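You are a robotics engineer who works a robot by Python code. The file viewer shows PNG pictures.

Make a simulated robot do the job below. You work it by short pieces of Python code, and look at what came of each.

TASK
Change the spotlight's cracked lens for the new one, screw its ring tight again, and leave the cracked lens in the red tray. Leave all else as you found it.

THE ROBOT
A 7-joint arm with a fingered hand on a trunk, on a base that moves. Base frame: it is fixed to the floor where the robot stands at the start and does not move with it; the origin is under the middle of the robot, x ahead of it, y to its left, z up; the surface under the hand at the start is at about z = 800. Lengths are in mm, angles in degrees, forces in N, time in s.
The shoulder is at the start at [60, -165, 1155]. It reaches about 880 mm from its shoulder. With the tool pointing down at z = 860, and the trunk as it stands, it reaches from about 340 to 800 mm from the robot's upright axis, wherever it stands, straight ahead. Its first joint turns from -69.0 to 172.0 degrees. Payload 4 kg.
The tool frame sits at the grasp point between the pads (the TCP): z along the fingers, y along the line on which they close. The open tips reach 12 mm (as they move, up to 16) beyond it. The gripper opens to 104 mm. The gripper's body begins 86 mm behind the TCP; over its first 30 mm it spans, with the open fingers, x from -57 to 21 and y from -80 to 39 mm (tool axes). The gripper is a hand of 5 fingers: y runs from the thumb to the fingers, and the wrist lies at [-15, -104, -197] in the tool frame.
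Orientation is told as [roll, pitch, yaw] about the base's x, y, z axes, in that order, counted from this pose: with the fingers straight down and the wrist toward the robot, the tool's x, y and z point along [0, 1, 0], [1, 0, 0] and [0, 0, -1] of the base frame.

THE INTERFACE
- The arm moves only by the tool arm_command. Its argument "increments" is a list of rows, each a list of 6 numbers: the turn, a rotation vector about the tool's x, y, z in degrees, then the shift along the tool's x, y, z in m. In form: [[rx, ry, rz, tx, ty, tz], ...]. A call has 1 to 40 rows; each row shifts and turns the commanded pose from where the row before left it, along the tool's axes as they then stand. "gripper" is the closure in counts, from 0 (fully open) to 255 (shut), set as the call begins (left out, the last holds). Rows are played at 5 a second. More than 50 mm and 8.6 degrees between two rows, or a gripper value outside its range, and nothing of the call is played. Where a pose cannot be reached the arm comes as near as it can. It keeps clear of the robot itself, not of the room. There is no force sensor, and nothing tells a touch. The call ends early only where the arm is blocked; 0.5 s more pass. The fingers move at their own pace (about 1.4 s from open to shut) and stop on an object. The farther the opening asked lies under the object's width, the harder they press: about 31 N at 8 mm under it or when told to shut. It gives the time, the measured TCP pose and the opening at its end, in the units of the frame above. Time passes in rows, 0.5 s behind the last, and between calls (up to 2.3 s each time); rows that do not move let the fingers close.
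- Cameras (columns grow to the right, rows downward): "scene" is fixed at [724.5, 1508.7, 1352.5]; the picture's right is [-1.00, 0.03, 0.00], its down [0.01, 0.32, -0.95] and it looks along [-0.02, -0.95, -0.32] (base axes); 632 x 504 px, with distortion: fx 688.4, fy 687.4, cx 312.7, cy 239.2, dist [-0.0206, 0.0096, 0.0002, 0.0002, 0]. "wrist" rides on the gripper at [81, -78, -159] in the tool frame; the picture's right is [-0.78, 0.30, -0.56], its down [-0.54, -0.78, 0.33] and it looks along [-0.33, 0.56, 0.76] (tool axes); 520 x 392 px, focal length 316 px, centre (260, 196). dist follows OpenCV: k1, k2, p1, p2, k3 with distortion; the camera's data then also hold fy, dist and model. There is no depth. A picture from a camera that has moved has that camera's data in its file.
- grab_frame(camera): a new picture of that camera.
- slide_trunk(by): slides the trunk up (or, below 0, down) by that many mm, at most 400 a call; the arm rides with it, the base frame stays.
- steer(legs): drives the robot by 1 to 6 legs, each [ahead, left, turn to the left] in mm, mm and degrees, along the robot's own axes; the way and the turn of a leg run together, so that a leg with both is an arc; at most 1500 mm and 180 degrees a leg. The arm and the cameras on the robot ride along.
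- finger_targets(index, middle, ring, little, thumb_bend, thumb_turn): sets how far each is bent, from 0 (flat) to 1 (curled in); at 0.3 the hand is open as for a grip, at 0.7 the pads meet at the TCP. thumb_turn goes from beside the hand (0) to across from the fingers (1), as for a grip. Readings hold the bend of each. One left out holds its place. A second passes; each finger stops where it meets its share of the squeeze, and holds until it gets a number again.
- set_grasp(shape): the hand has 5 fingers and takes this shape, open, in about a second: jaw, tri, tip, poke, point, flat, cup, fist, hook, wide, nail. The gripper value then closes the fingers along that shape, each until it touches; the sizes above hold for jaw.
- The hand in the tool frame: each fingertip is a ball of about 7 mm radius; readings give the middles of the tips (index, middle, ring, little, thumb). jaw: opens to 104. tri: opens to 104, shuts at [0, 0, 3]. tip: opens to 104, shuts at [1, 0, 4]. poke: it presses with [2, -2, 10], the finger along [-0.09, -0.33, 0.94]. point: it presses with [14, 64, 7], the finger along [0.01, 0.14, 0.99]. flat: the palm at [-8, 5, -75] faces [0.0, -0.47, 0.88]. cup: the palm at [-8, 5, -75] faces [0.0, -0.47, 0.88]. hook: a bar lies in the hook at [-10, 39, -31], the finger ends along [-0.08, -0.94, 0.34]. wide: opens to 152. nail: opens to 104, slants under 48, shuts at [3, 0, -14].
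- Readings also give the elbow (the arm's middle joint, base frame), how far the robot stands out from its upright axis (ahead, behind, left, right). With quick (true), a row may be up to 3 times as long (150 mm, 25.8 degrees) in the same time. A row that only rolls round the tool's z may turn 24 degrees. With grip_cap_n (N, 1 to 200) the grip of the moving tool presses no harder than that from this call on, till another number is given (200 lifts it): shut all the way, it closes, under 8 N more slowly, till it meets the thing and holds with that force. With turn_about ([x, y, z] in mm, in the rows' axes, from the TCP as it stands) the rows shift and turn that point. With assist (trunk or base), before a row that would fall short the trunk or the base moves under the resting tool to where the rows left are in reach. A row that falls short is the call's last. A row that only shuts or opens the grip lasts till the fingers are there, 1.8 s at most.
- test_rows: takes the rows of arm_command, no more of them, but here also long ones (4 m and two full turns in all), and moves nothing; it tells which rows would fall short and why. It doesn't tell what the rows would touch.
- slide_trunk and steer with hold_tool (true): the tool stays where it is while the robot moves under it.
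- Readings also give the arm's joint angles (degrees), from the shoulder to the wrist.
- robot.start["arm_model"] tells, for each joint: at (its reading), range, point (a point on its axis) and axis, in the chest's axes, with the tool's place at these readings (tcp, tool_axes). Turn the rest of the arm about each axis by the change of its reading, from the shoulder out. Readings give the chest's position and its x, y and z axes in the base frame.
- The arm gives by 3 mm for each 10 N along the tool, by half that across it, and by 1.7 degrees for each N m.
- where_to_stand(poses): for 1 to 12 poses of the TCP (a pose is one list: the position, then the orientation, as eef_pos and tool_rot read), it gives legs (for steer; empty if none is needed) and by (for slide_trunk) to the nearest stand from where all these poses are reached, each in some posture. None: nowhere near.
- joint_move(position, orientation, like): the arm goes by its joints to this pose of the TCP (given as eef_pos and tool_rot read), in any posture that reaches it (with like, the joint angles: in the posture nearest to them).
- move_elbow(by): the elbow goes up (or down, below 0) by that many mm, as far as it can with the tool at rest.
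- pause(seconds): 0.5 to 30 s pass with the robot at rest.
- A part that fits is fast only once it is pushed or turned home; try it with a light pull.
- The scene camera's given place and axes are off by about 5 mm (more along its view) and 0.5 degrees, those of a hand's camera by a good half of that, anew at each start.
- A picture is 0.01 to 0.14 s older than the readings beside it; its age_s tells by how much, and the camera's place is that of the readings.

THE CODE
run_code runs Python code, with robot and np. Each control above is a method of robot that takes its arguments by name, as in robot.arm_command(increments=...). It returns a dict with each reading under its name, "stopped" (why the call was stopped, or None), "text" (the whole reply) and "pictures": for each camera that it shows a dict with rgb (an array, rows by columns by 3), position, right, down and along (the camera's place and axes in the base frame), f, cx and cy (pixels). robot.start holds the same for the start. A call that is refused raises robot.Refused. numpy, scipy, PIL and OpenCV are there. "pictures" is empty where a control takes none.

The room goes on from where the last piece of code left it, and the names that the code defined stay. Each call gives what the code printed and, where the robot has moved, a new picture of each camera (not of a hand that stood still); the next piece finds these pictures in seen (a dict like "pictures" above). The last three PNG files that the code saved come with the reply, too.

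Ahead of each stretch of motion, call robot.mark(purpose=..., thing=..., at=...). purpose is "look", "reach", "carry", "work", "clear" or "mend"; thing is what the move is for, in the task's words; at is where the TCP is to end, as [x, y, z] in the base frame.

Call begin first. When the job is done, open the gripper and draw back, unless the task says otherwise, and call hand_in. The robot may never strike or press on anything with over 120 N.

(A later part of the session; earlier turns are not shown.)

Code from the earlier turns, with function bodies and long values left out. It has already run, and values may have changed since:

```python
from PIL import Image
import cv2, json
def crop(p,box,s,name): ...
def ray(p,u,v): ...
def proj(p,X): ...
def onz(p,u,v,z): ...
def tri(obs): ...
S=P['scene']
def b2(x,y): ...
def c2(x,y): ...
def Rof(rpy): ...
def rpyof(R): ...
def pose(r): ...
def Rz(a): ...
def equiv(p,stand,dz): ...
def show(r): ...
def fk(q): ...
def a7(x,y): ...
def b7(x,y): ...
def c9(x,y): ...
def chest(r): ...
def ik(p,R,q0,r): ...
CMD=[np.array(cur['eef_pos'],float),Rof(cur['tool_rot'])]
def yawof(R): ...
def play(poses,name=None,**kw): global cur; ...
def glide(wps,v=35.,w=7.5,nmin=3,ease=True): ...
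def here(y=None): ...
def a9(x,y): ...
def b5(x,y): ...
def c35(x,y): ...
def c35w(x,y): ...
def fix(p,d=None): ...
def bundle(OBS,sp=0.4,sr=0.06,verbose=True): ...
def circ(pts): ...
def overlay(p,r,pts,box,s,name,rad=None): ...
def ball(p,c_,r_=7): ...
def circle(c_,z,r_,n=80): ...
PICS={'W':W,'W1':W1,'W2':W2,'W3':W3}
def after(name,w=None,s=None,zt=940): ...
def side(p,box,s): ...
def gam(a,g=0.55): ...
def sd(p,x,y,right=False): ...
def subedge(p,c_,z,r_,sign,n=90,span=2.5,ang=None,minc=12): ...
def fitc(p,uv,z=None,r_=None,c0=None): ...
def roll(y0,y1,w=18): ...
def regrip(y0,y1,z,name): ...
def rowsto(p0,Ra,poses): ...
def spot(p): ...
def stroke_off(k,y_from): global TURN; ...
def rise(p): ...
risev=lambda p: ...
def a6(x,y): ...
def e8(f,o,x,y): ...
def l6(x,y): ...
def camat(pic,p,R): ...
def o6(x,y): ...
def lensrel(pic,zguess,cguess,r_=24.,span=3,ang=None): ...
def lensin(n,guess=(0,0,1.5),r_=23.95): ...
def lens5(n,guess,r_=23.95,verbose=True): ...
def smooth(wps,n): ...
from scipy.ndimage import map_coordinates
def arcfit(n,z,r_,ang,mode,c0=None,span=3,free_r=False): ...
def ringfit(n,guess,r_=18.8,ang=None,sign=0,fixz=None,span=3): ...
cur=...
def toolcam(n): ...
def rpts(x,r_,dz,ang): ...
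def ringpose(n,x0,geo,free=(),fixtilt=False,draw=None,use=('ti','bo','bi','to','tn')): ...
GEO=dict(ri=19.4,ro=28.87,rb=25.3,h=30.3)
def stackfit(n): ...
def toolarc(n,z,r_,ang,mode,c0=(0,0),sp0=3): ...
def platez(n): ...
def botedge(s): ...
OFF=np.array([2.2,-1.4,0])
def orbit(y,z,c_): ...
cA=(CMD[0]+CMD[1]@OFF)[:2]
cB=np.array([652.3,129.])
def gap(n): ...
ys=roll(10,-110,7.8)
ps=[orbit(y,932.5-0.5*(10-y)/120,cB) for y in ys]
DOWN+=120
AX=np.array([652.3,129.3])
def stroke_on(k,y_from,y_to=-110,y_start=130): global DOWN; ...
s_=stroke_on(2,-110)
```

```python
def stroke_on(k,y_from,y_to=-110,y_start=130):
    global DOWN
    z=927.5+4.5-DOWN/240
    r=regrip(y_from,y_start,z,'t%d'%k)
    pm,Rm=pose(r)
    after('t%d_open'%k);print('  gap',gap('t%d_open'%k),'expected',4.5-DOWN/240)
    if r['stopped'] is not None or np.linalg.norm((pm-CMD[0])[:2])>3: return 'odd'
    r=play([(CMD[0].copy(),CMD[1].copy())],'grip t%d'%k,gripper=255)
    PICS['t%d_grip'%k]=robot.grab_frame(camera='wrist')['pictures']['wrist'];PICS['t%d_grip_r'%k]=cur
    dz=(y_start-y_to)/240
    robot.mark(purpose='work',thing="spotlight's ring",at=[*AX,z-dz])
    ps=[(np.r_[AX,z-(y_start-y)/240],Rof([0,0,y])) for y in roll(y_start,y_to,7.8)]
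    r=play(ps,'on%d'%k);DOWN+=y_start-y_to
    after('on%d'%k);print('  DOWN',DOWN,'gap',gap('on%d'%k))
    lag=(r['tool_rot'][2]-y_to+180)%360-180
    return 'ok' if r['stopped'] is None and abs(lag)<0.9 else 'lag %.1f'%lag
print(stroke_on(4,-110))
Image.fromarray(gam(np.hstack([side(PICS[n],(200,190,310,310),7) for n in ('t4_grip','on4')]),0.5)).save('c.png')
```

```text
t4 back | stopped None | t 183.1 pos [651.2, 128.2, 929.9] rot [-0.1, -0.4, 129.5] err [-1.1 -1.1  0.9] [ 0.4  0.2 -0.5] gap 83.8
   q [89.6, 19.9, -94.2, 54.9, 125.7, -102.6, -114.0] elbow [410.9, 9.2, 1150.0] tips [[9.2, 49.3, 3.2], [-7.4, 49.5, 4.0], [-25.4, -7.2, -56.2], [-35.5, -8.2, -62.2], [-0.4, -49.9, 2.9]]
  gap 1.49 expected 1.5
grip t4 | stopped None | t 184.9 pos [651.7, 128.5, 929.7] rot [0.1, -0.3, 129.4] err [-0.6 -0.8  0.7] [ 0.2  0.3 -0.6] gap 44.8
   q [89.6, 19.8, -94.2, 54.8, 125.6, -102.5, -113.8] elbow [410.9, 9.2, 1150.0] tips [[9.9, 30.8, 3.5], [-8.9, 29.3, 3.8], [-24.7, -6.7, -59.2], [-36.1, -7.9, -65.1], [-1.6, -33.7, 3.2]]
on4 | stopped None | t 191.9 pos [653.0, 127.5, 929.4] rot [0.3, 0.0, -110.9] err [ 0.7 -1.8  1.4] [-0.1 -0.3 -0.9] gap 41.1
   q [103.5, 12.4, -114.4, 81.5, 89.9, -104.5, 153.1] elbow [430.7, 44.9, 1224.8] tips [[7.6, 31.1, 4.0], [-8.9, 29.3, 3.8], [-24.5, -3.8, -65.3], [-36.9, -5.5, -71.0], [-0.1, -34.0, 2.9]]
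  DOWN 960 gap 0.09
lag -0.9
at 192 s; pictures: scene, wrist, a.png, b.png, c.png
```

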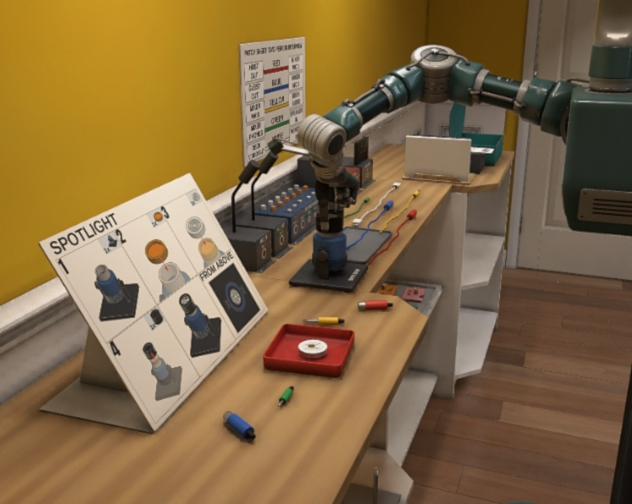

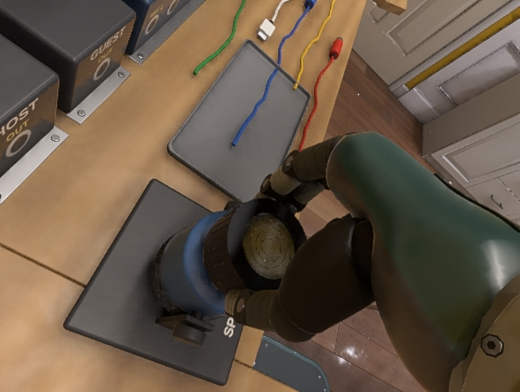

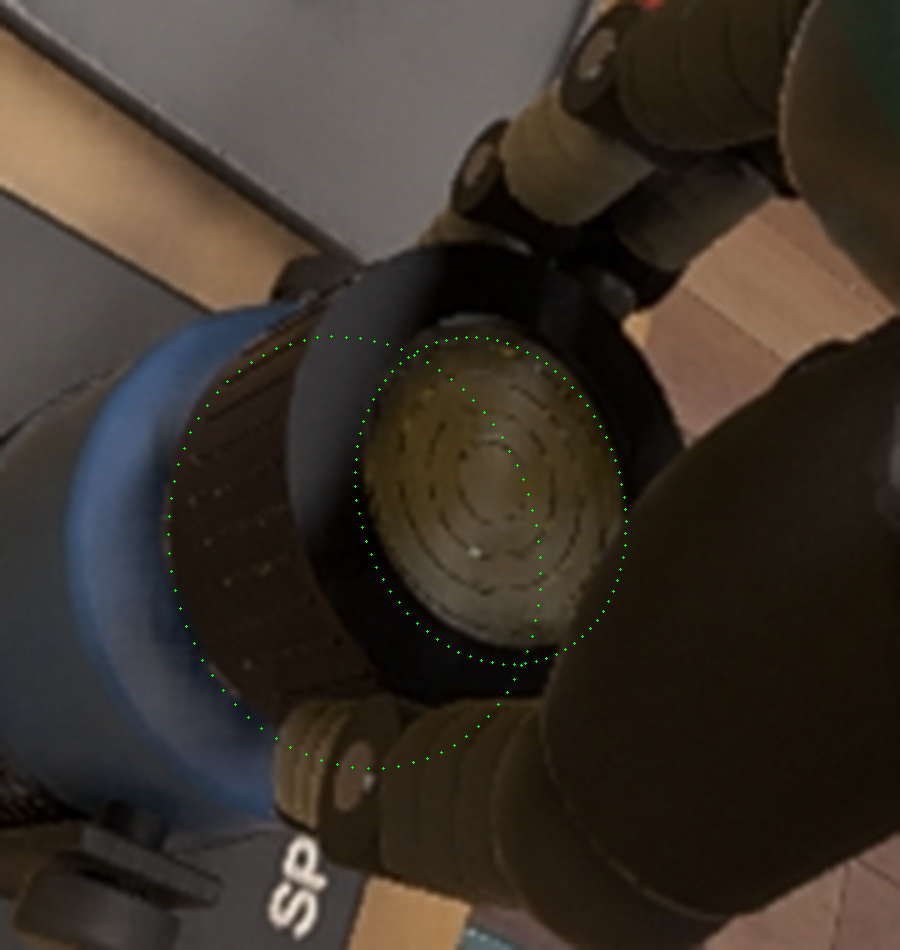

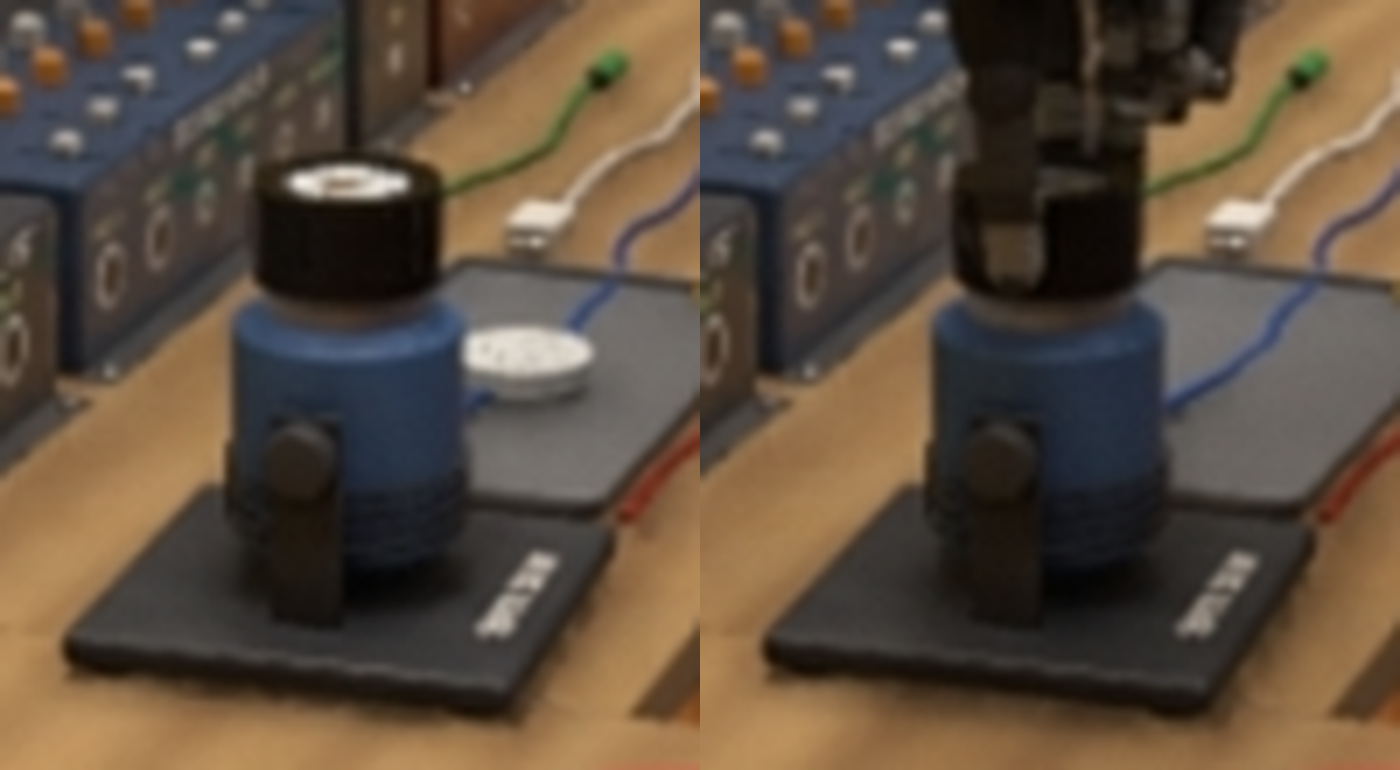

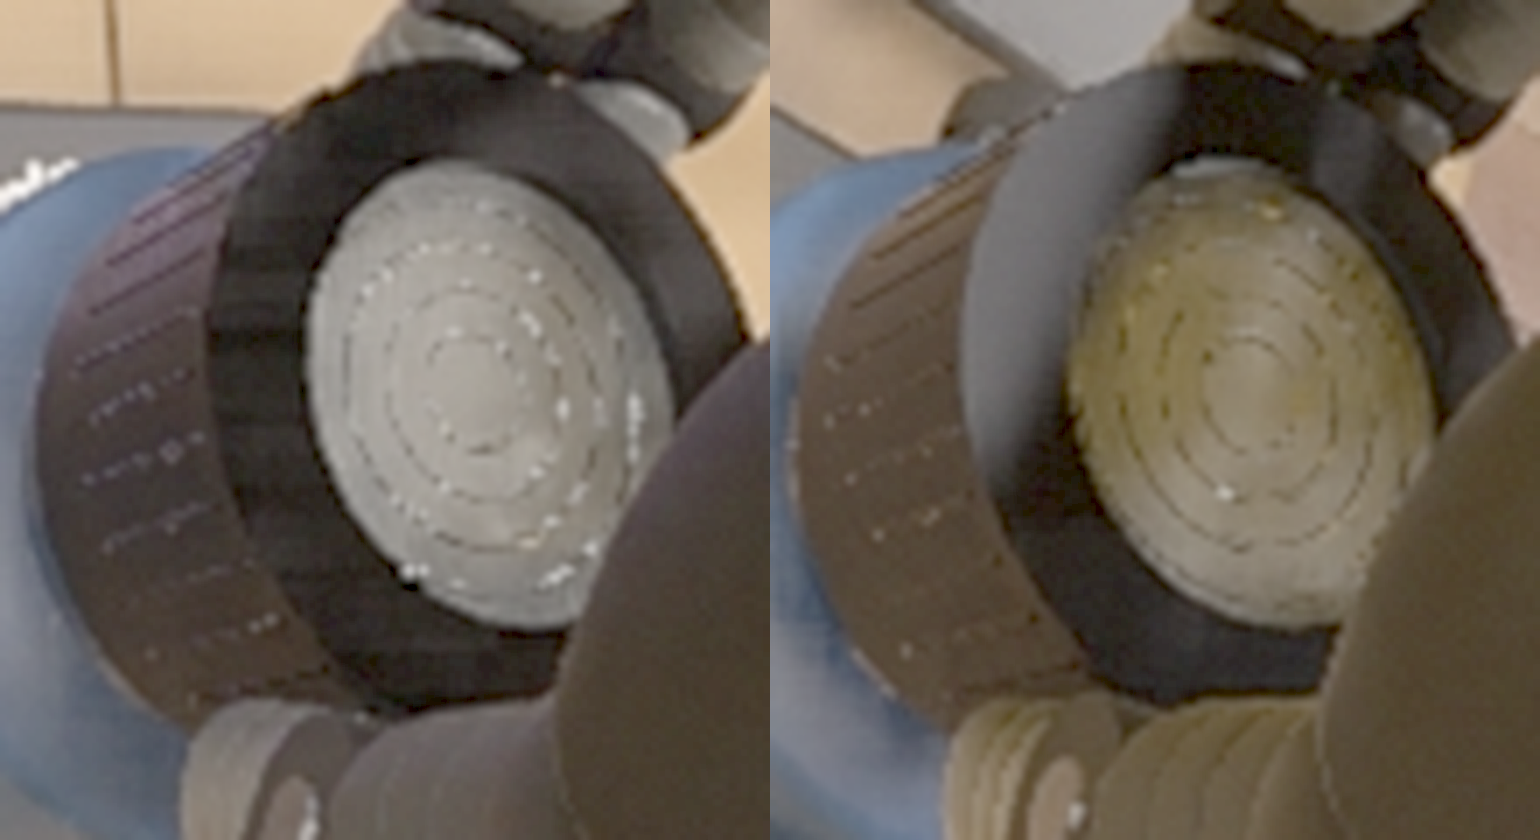

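```python
print(stroke_on(5,-110,y_to=-20,y_start=80))
Image.fromarray(gam(np.hstack([side(PICS[n],(200,190,310,310),7) for n in ('t5_grip','on5')]),0.5)).save('c.png')
```

```text
t5 back | stopped None | t 196.4 pos [652.2, 130.4, 929.8] rot [0.1, -0.3, 79.6] err [-0.1  1.1  1.8] [ 0.3  0.  -0.4] gap 84.3
   q [88.6, 37.2, -92.5, 78.7, 123.5, -69.4, -67.5] elbow [337.9, -61.9, 1147.7] tips [[8.9, 48.9, 4.2], [-8.8, 48.3, 3.7], [-24.7, -6.9, -54.0], [-35.8, -8.1, -61.7], [0.9, -50.3, 2.6]]
  gap 9.16 expected 0.5
grip t5 | stopped None | t 198.1 pos [651.3, 128.3, 929.0] rot [0.2, -0.2, 79.5] err [-1. -1.  1.] [ 0.2  0.2 -0.5] gap 48.6
   q [88.6, 37.1, -92.6, 78.5, 123.4, -69.5, -67.3] elbow [336.1, -60.3, 1150.9] tips [[10.0, 31.5, 3.7], [-8.9, 31.4, 3.3], [-25.0, -7.1, -57.4], [-36.0, -8.1, -63.9], [0.1, -32.7, 2.8]]
on5 | stopped None | t 201.5 pos [653.5, 128.3, 930.8] rot [-0.1, -0.3, -20.8] err [ 1.2 -1.   3.2] [-0.2 -0.2 -0.8] gap 41.7
   q [103.7, 37.7, -111.8, 111.0, 56.6, -64.8, 83.5] elbow [327.8, -61.4, 1213.6] tips [[10.0, 31.5, 3.7], [-8.3, 31.3, 5.0], [-25.0, -5.0, -65.4], [-37.3, -5.0, -69.7], [2.0, -33.2, 2.7]]
  DOWN 1060 gap 0.12
ok
at 202 s; pictures: scene, wrist, a.png, b.png, c.png
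```

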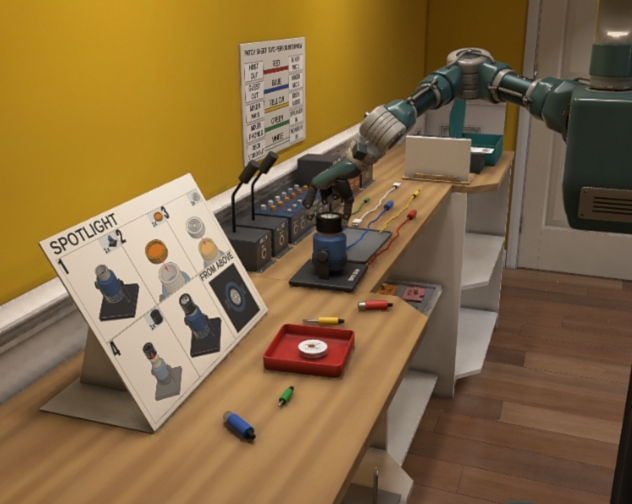

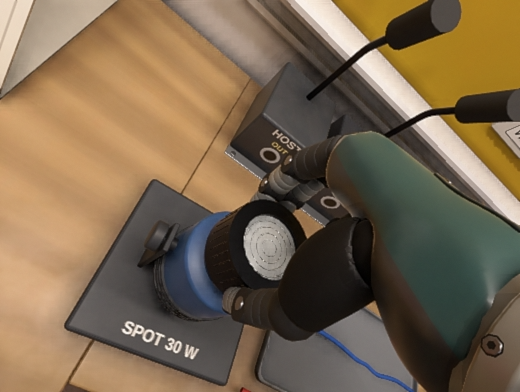

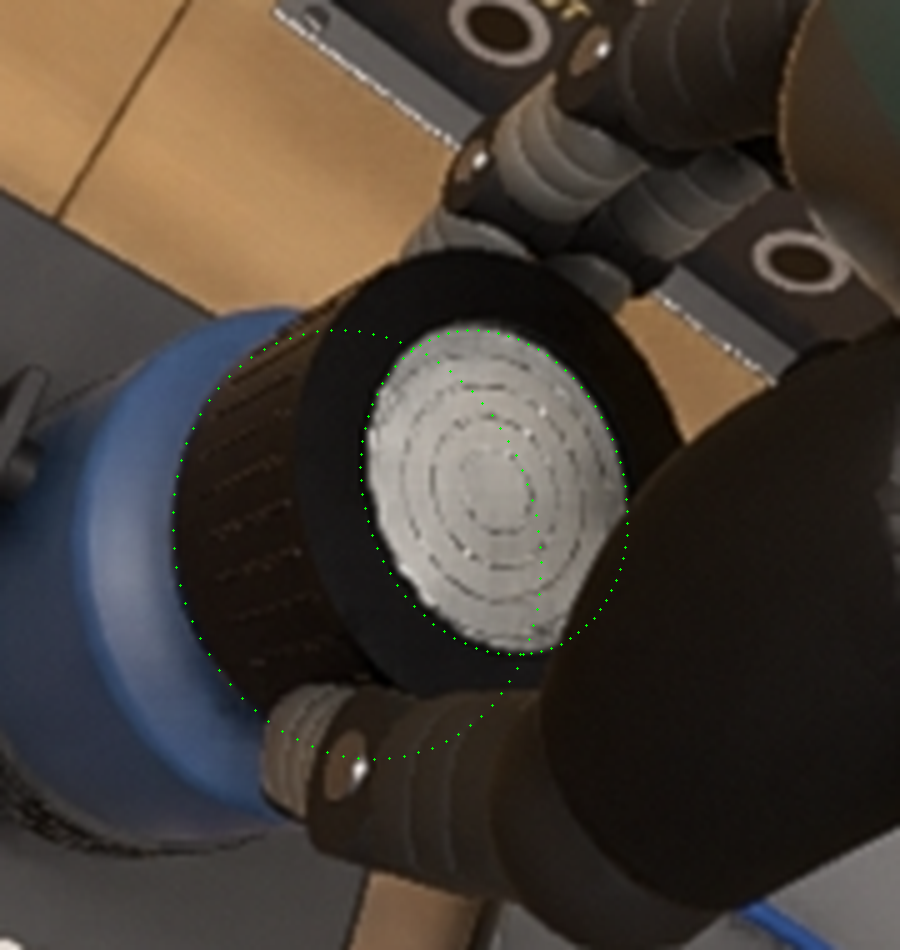

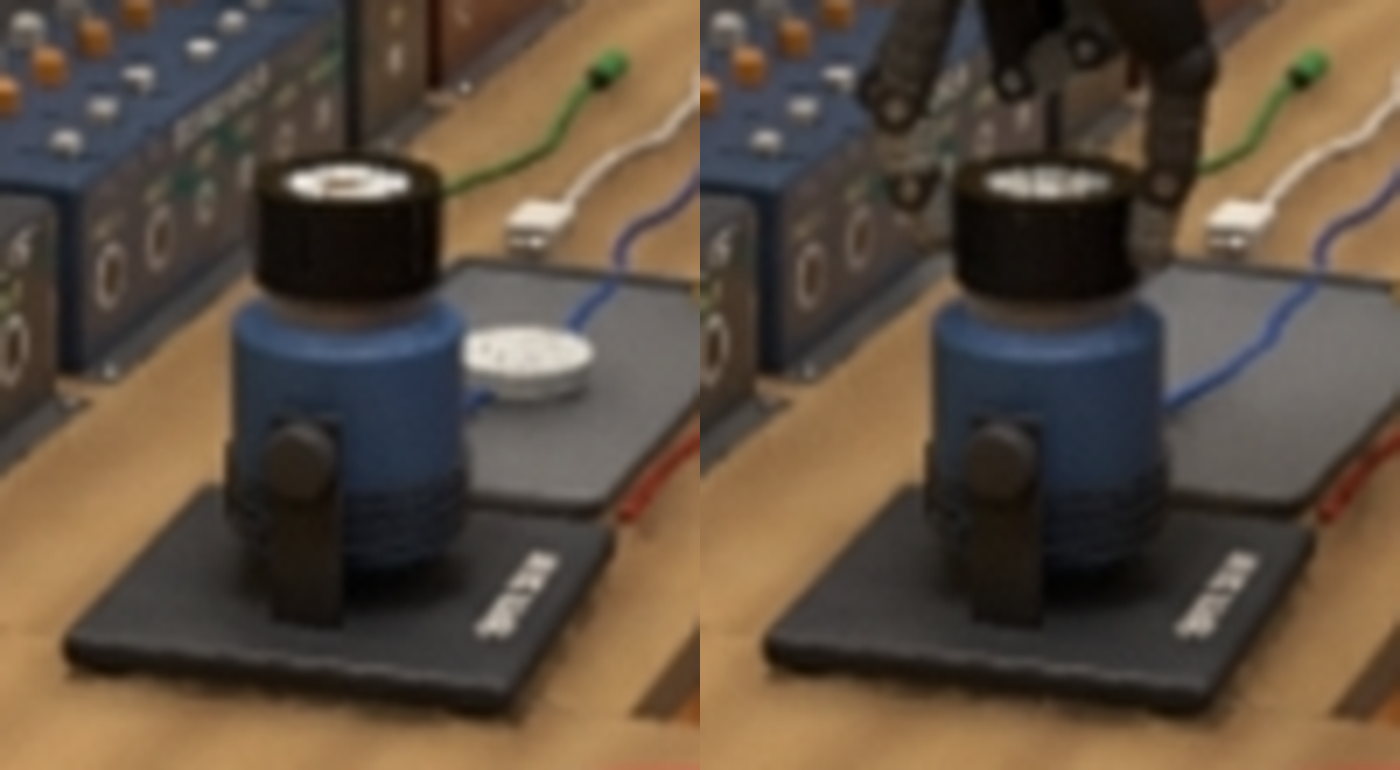

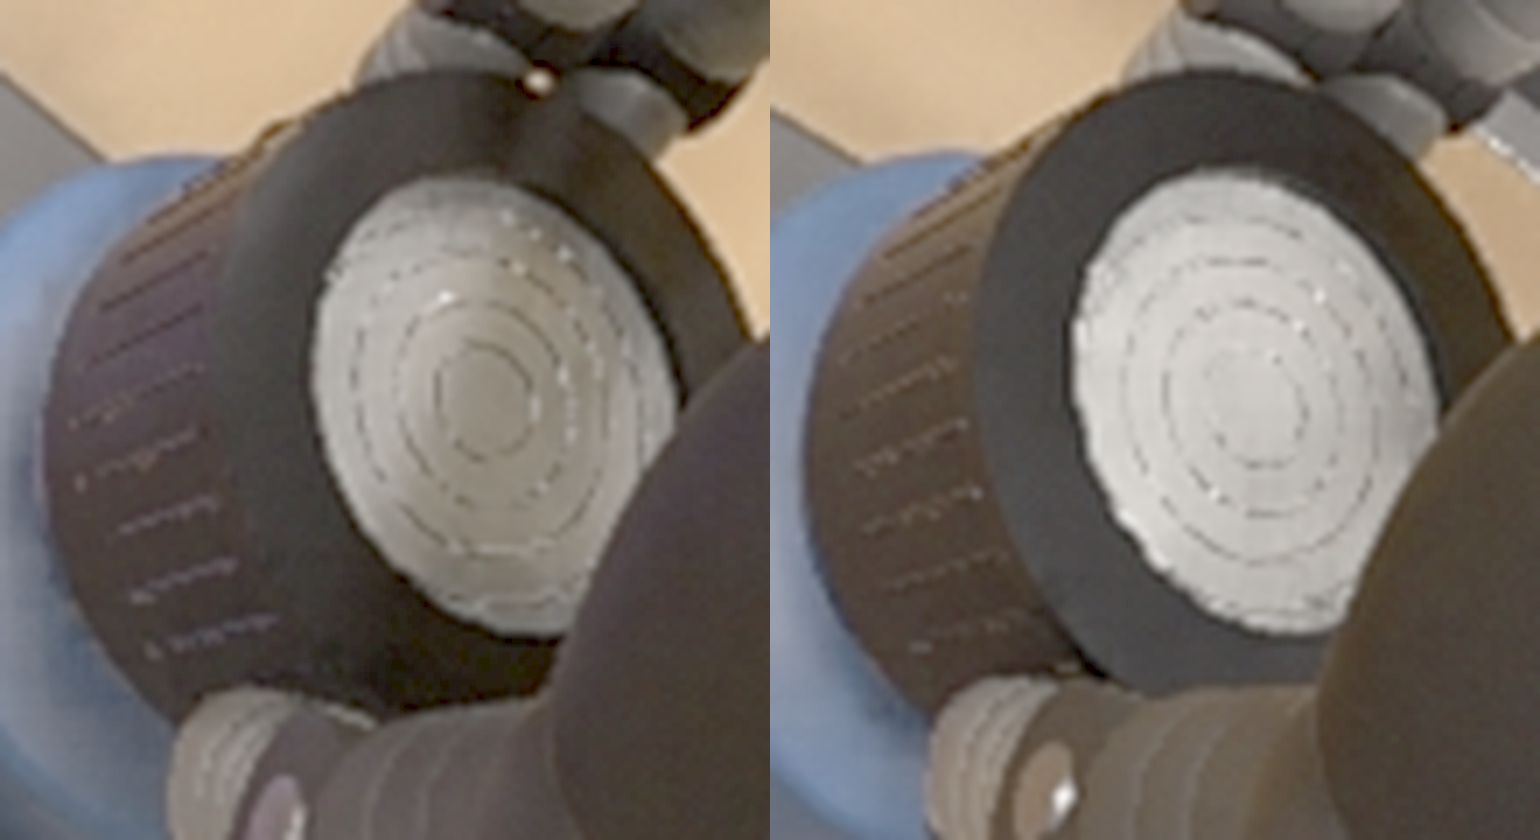

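```python
def knurl(n):
    f=toolcam(n);a=ringpose(n,[1,-0.5,-11,0,0],GEO,use=('bo','to','tn','ti'),fixtilt=True);x=np.array(a[0])
    g=f['rgb'].astype(float).mean(2);ang=np.arange(-60,35,0.5);prof=[]
    for dz in np.arange(6,25,1.):
        q=proj(f,rpts(x,GEO['ro'],dz,ang));prof.append(map_coordinates(g,[q[:,1],q[:,0]],order=3))
    return np.array(prof)
def basemove(n):
    out=[]
    for box in ((286,275,306,292),(345,278,372,296)):
        a=S['rgb'][box[1]:box[3],box[0]:box[2]].mean(2).astype(np.float32);b=PICS[n+'_s']['rgb'][box[1]:box[3],box[0]:box[2]].mean(2).astype(np.float32)
        w_=np.eye(2,3,dtype=np.float32);cv2.findTransformECC(a,b,w_,cv2.MOTION_TRANSLATION,(3,100,1e-5),None,1);out+=[round(float(v),2) for v in w_[:,2]]
    return out
print(basemove('on5'))
y=-20;names=['t5_grip','on5']
robot.mark(purpose='work',thing="spotlight's ring",at=[*AX,928])
for i in range(5):
    ps=[(np.r_[AX,927.8],Rof([0,0,y-d])) for d in (4,9,13)];y-=13;DOWN+=13
    r=play(ps,'snug%d'%i);n='sn%d'%i;after(n);names.append(n)
    lag=r['tool_rot'][2]-y;bm=basemove(n);print('   DOWN',DOWN,'lag',round(lag,2),'gap',gap(n),'base',bm)
    if r['stopped'] or lag>0.1 or max(map(abs,bm))>0.4: break
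K=[knurl(n) for n in names]
im=np.vstack([np.vstack([np.clip((k-k.mean())*12+128,0,255),np.zeros((2,k.shape[1]))]) for k in K]).astype(np.uint8)
Image.fromarray(im).resize((im.shape[1]*6,im.shape[0]*6),Image.BICUBIC).save('c.png')
Image.fromarray(gam(np.hstack([side(PICS[n],(200,170,320,330),6) for n in ('on5',names[-1])]),0.55)).save('a.png')
```

```text
[0.1, 0.01, -0.12, -0.01]
snug0 | stopped None | t 202.5 pos [653.5, 128.5, 930.8] rot [0.4, -0.2, -33.6] err [ 1.2 -0.8  3. ] [ 0.2 -0.4 -0.6] gap 41.1
   q [102.8, 34.4, -110.5, 110.2, 56.6, -74.1, 95.9] elbow [344.4, -52.8, 1214.0] tips [[9.7, 29.7, 3.9], [-8.3, 31.3, 5.0], [-25.0, -5.0, -65.4], [-37.3, -5.0, -69.7], [0.5, -32.8, 3.5]]
   DOWN 1073 lag -0.6 gap -0.02 base [0.12, 0.02, -0.06, 0.06]
snug1 | stopped None | t 203.3 pos [653.6, 128.3, 930.8] rot [0.2, -0.2, -46.2] err [ 1.3 -1.   3. ] [-0.  -0.3 -0.2] gap 41.1
   q [102.5, 30.5, -110.2, 107.9, 58.9, -82.1, 107.0] elbow [360.3, -38.1, 1214.3] tips [[9.7, 29.7, 3.9], [-8.3, 31.3, 5.0], [-25.0, -5.0, -65.4], [-37.3, -5.0, -69.7], [0.5, -32.8, 3.5]]
   DOWN 1086 lag -0.2 gap -0.12 base [0.09, 0.02, 0.02, -0.06]
snug2 | stopped None | t 204.3 pos [653.5, 128.1, 930.7] rot [0.3, -0.2, -59.5] err [ 1.2 -1.2  2.9] [-0.  -0.4 -0.5] gap 41.1
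   q [101.2, 26.5, -108.7, 104.1, 62.4, -90.5, 117.4] elbow [383.0, -20.4, 1212.3] tips [[9.7, 29.7, 3.9], [-8.3, 31.3, 5.0], [-25.0, -5.0, -65.4], [-37.3, -5.0, -69.7], [0.5, -32.8, 3.5]]
   DOWN 1099 lag -0.5 gap -0.01 base [0.08, 0.05, -0.04, -0.08]
snug3 | stopped None | t 205.3 pos [653.9, 128.2, 930.8] rot [-0.1, -0.2, -72.5] err [ 1.6 -1.1  3. ] [-0.2  0.  -0.5] gap 41.7
   q [100.7, 22.6, -108.2, 99.1, 67.5, -96.9, 126.7] elbow [398.3, -2.7, 1209.9] tips [[9.2, 31.4, 4.4], [-8.3, 32.3, 4.7], [-25.0, -5.0, -65.4], [-37.3, -5.0, -69.7], [0.3, -32.2, 3.0]]
   DOWN 1112 lag -0.5 gap -0.08 base [0.02, -0.01, -0.09, -0.13]
snug4 | stopped None | t 206.3 pos [653.8, 127.7, 929.5] rot [0.3, -0.3, -85.1] err [ 1.5 -1.6  1.7] [-0.3 -0.3 -0.1] gap 41.6
   q [99.1, 19.6, -106.5, 93.7, 71.4, -103.0, 135.4] elbow [409.8, 9.7, 1201.4] tips [[9.2, 31.4, 4.4], [-8.5, 32.6, 4.1], [-25.0, -5.0, -65.4], [-37.3, -5.0, -69.7], [0.2, -33.2, 3.0]]
   DOWN 1125 lag -0.1 gap -0.19 base [0.08, -0.05, -0.08, -0.09]
at 206 s; pictures: scene, wrist, b.png, c.png, a.png
```

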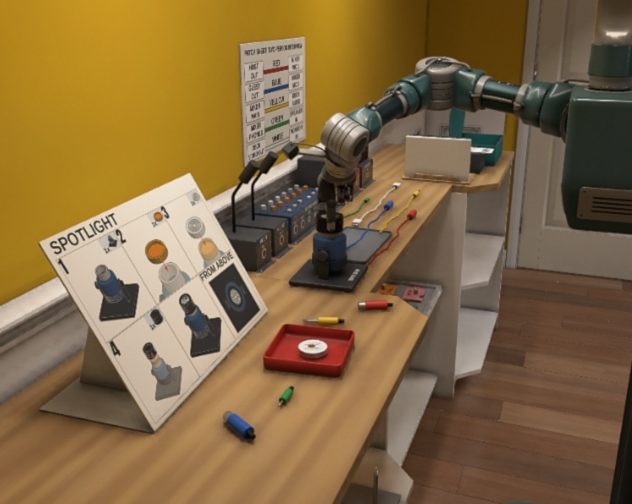

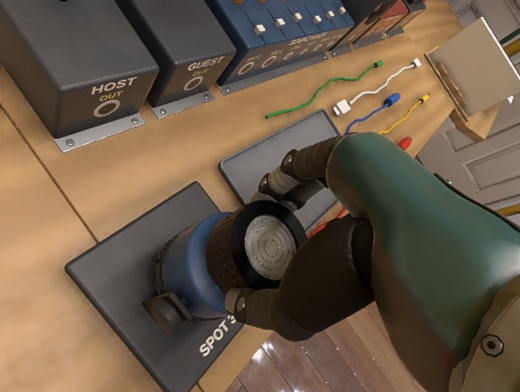

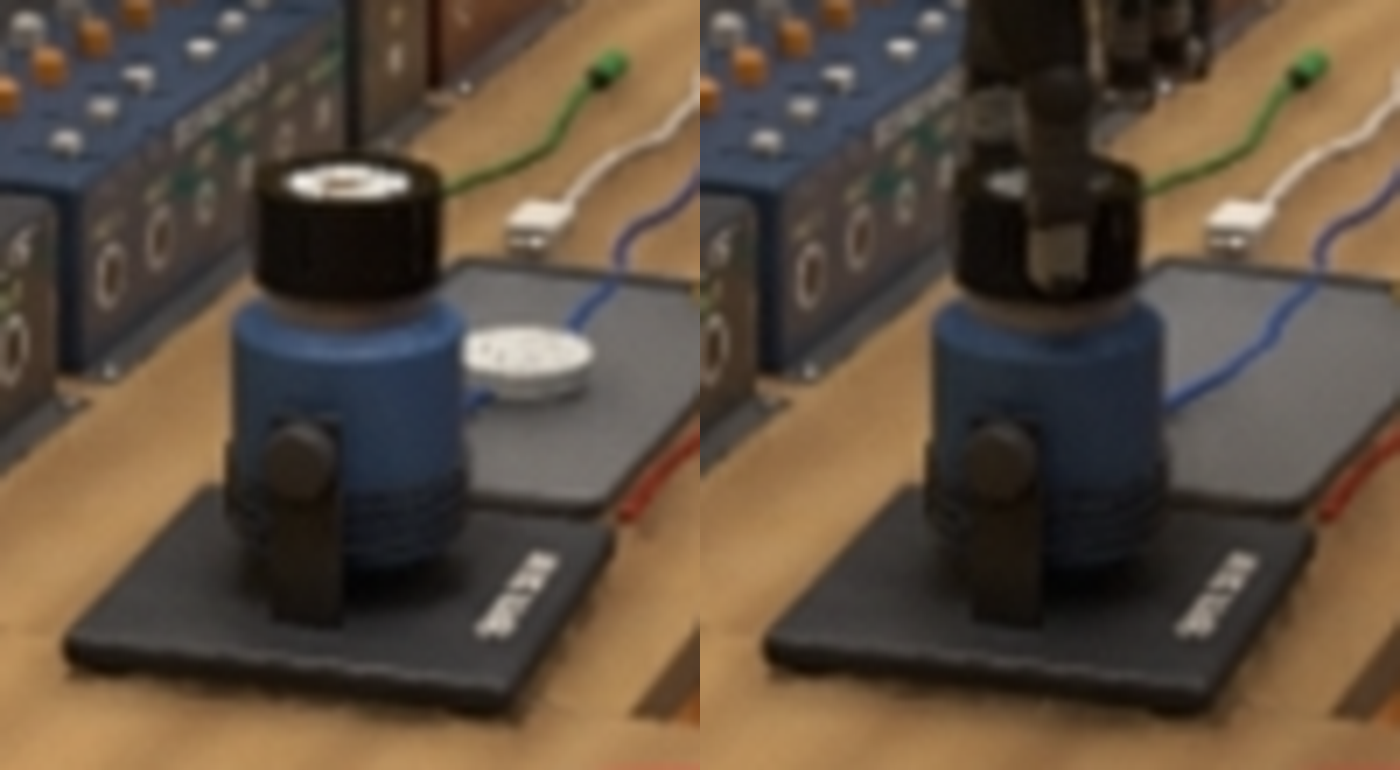

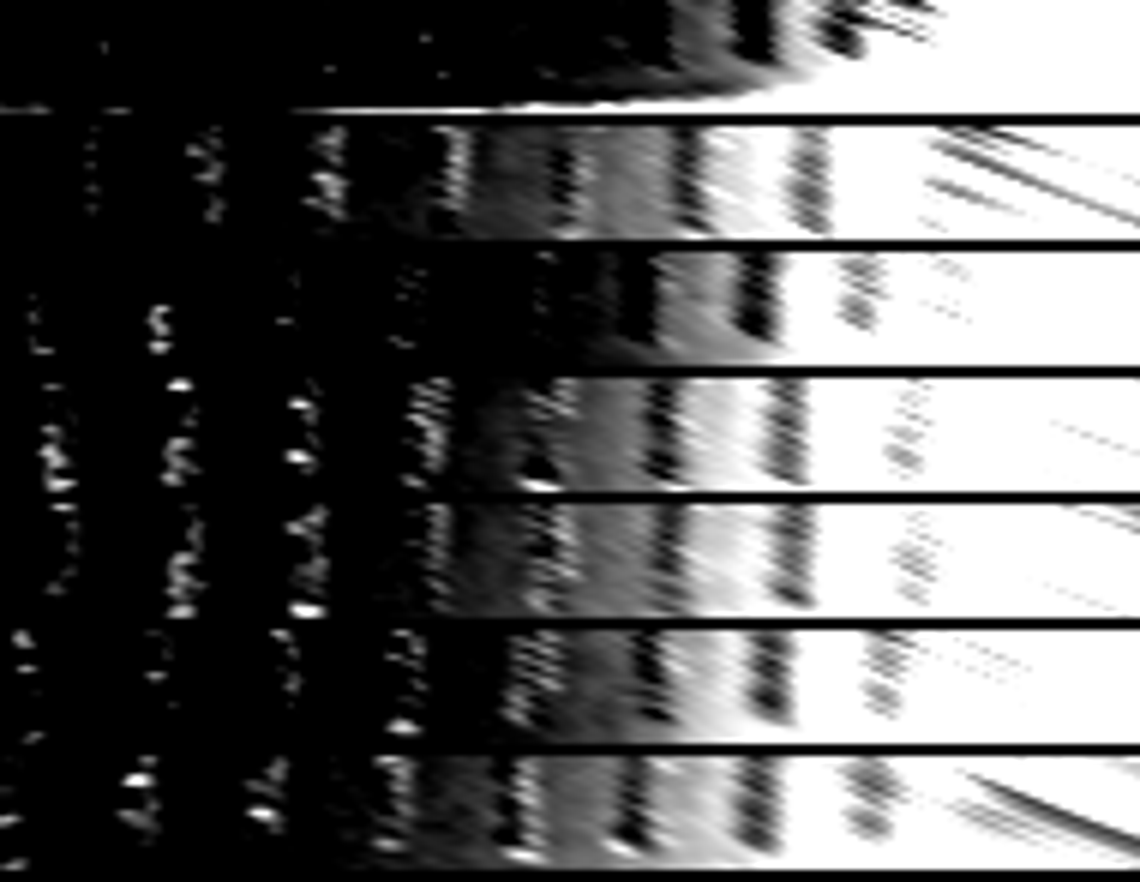

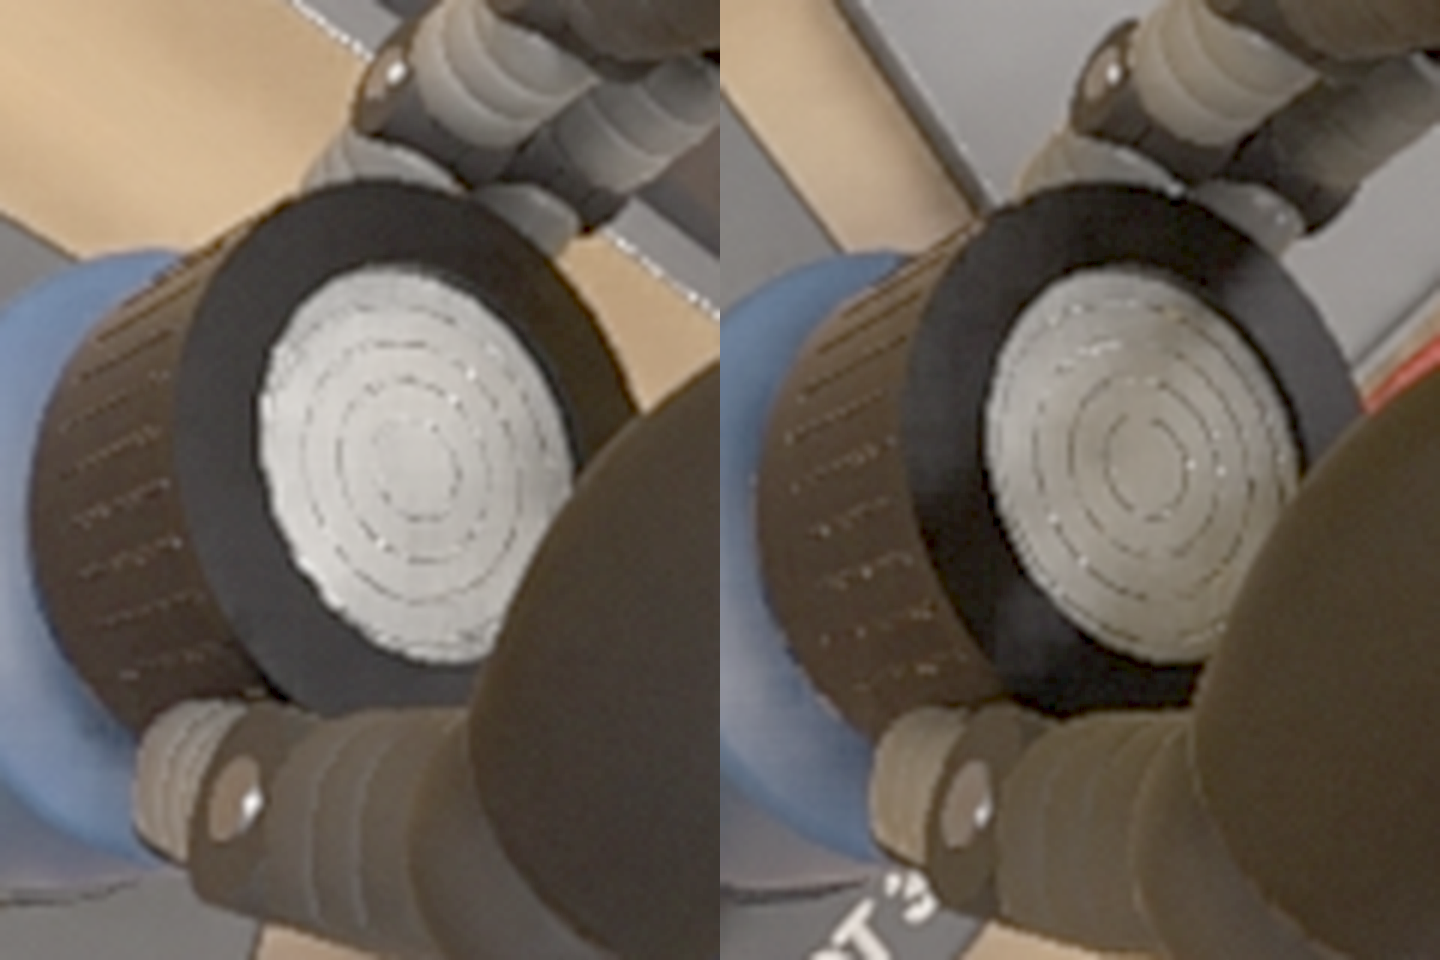

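```python
def knurl2(n,zt=-10.5):
    c_,_,_,_=toolarc(n,zt,GEO['ri'],np.arange(-100,15,2),'any',c0=(0.8,-0.5),sp0=2.5)
    f=toolcam(n);x=np.r_[c_,zt,0,0]
    g=f['rgb'].astype(float).mean(2);ang=np.arange(-55,18,0.25);prof=[]
    for dz in np.arange(6,25,.5):
        q=proj(f,rpts(x,GEO['ro'],dz,ang));prof.append(map_coordinates(g,[q[:,1],q[:,0]],order=3))
    prof=np.array(prof)
    from scipy.ndimage import uniform_filter1d
    hp=prof-uniform_filter1d(prof,40,axis=1,mode='nearest')
    sel=(ang>-12)&(ang<=18)
    z_=(-hp.mean(0)[sel]*np.exp(1j*2*np.pi*ang[sel]/10)).sum()
    return c_,np.angle(z_)/2/np.pi*10,hp
ims=[]
for n in names:
    c_,ph,hp=knurl2(n);print(n,np.round(c_,2).tolist(),round(ph,2),PICS[n+'_r']['tool_rot'][2]);ims.append(np.vstack([np.clip(hp*14+128,0,255),np.zeros((2,hp.shape[1]))]))
im=np.vstack(ims).astype(np.uint8);Image.fromarray(im).resize((im.shape[1]*4,im.shape[0]*4),Image.BICUBIC).save('c.png')
Image.fromarray(gam(np.hstack([side(PICS[n],(200,195,250,295),5) for n in names[1:]]),0.5)).save('a.png')
for n in ('W3','W4','W5','W6','W8','W9','W10'):
    c_,ph,hp=knurl2(n,-13);print(n,np.round(c_,2).tolist(),round(ph,2))
```

```text
t5_grip [-2.07, 1.55] -2.95 79.5
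on5 [-1.38, 1.29] -1.93 -20.8
sn0 [-1.45, 1.64] -4.52 -33.6
sn1 [-1.38, 1.33] -3.76 -46.2
sn2 [-1.23, 1.3] -3.0 -59.5
sn3 [-1.72, 1.37] -2.77 -72.5
sn4 [-2.15, 1.37] -3.78 -85.1
W3 [-1.04, 2.08] 1.75
W4 [-0.62, 1.88] 2.43
W5 [-1.24, 1.32] 1.19
W6 [0.46, 0.91] 1.44
W8 [-0.31, 2.46] 0.71
W9 [0.54, 1.44] 1.73
W10 [1.13, 1.39] 0.51
at 206 s; pictures: c.png, a.png
```

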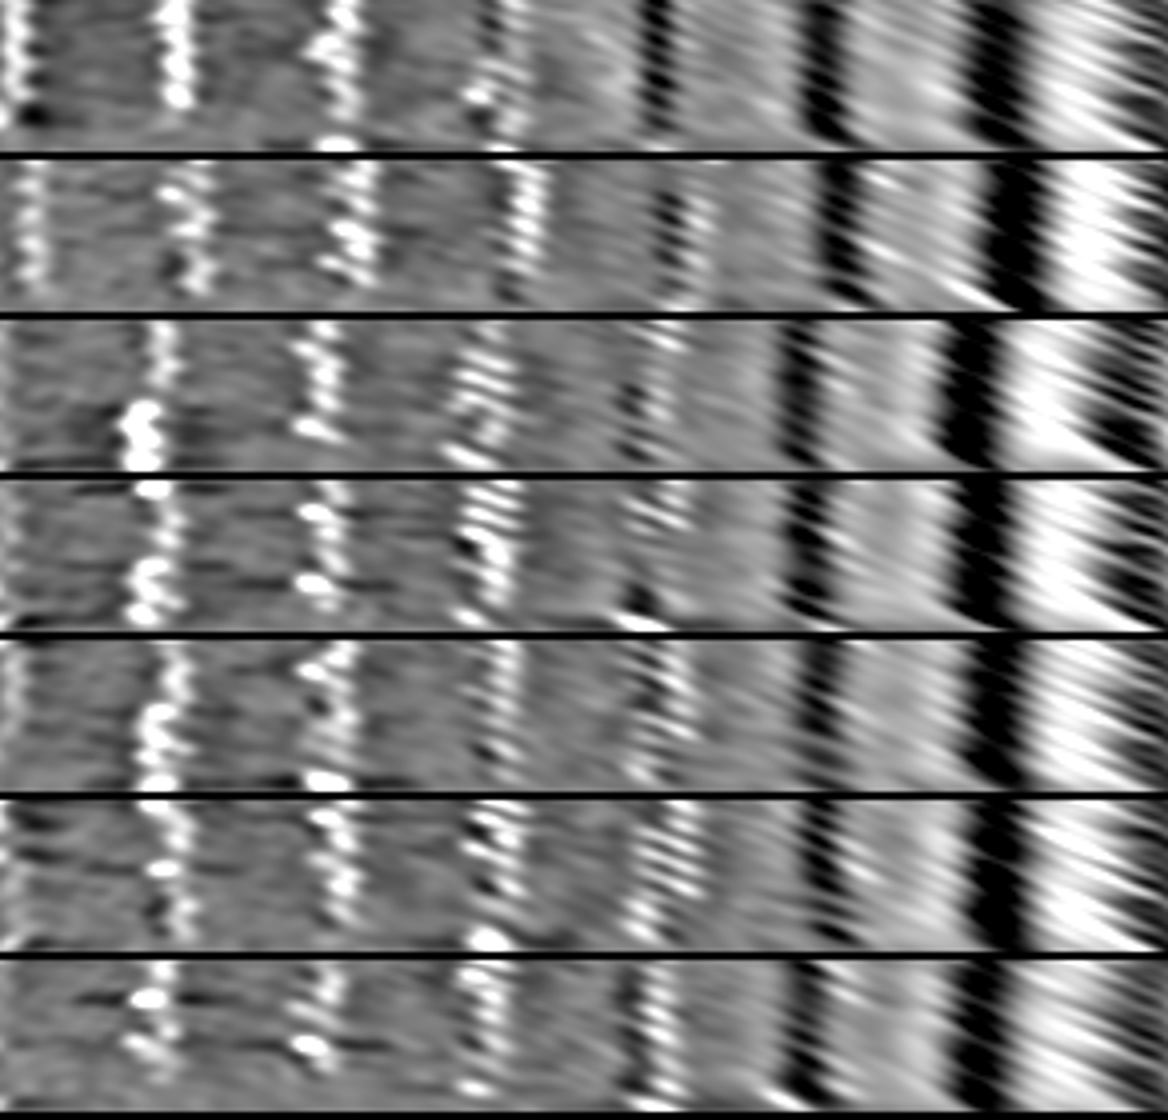

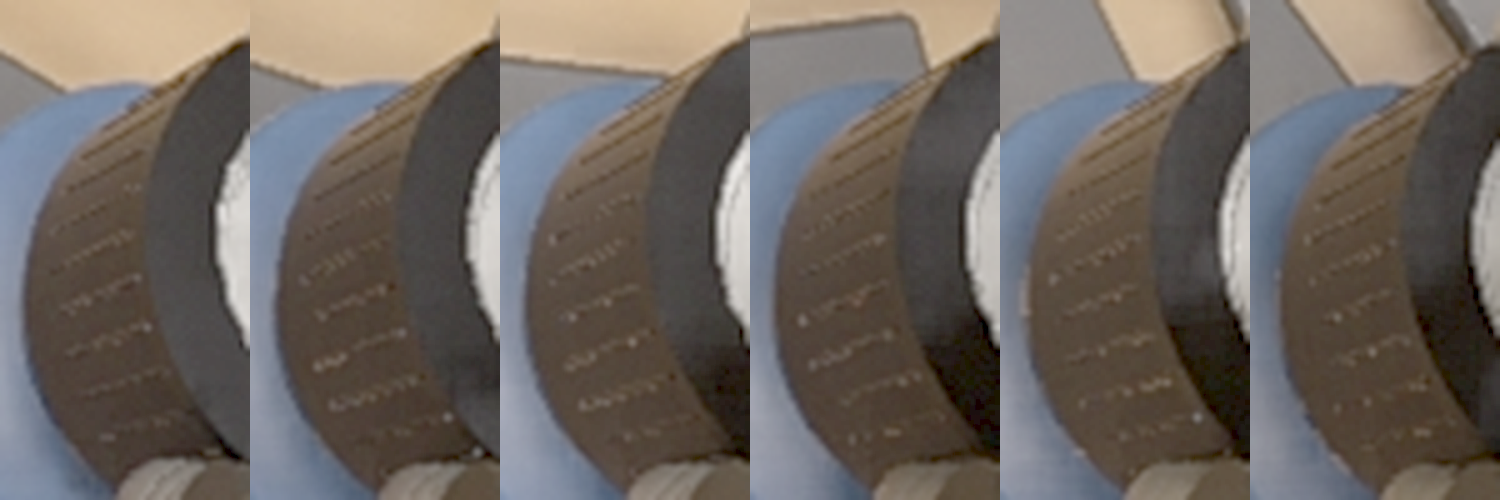

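```python
print(robot.test_rows(increments=rowsto(*CMD,[(np.r_[AX,927.8],Rof([0,0,y-d])) for d in (13,26,39)]))['text'][:200])
for i in range(5,8):
    ps=[(np.r_[AX,927.8],Rof([0,0,y-d])) for d in (4,9,13)];y-=13;DOWN+=13
    r=play(ps,'snug%d'%i);n='sn%d'%i;after(n);names.append(n)
    lag=r['tool_rot'][2]-y;bm=basemove(n);print('   DOWN',DOWN,'lag',round(lag,2),'gap',gap(n),'base',bm,'knurl',round(knurl2(n)[1],2))
    if r['stopped'] or lag>0.5 or max(map(abs,bm))>0.4: break
Image.fromarray(gam(np.hstack([side(PICS[n],(200,170,320,330),6) for n in ('sn4',names[-1])]),0.55)).save('a.png')
```

```text
every row is in reach
fingertips at the last pose, as now bent (base frame): [[642.0, 98.0, 926.0], [627.0, 107.0, 926.0], [634.0, 147.0, 996.0], [624.0, 154.0, 1000.0], [671.0, 156.0, 927.0]]
snug5 | stopped None | t 207.1 pos [654.3, 127.4, 929.5] rot [0.2, -0.2, -97.7] err [ 2.  -1.9  1.7] [-0.2 -0.2  0.3] gap 40.6
   q [102.0, 15.7, -110.6, 87.8, 80.8, -103.9, 144.4] elbow [421.8, 30.5, 1213.8] tips [[9.9, 30.7, 4.6], [-8.5, 32.6, 4.1], [-25.0, -5.0, -65.4], [-37.3, -5.0, -69.7], [-1.8, -33.4, 2.5]]
   DOWN 1138 lag 0.3 gap -0.54 base [-0.01, -0.06, -0.07, -0.13] knurl -0.94
snug6 | stopped None | t 208.1 pos [653.4, 127.0, 929.4] rot [0.4, -0.2, -110.3] err [ 1.1 -2.3  1.6] [-0.3 -0.3  0.7] gap 40.0
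   q [102.6, 12.6, -113.1, 81.6, 88.5, -105.4, 153.0] elbow [429.4, 45.8, 1221.2] tips [[11.5, 29.9, 4.3], [-8.5, 32.6, 4.1], [-25.0, -5.0, -65.4], [-37.3, -5.0, -69.7], [-2.9, -31.4, 3.1]]
   DOWN 1151 lag 0.7 gap -0.42 base [0.07, -0.14, 0.01, -0.11] knurl -2.56
at 208 s; pictures: scene, wrist, b.png, a.png
```

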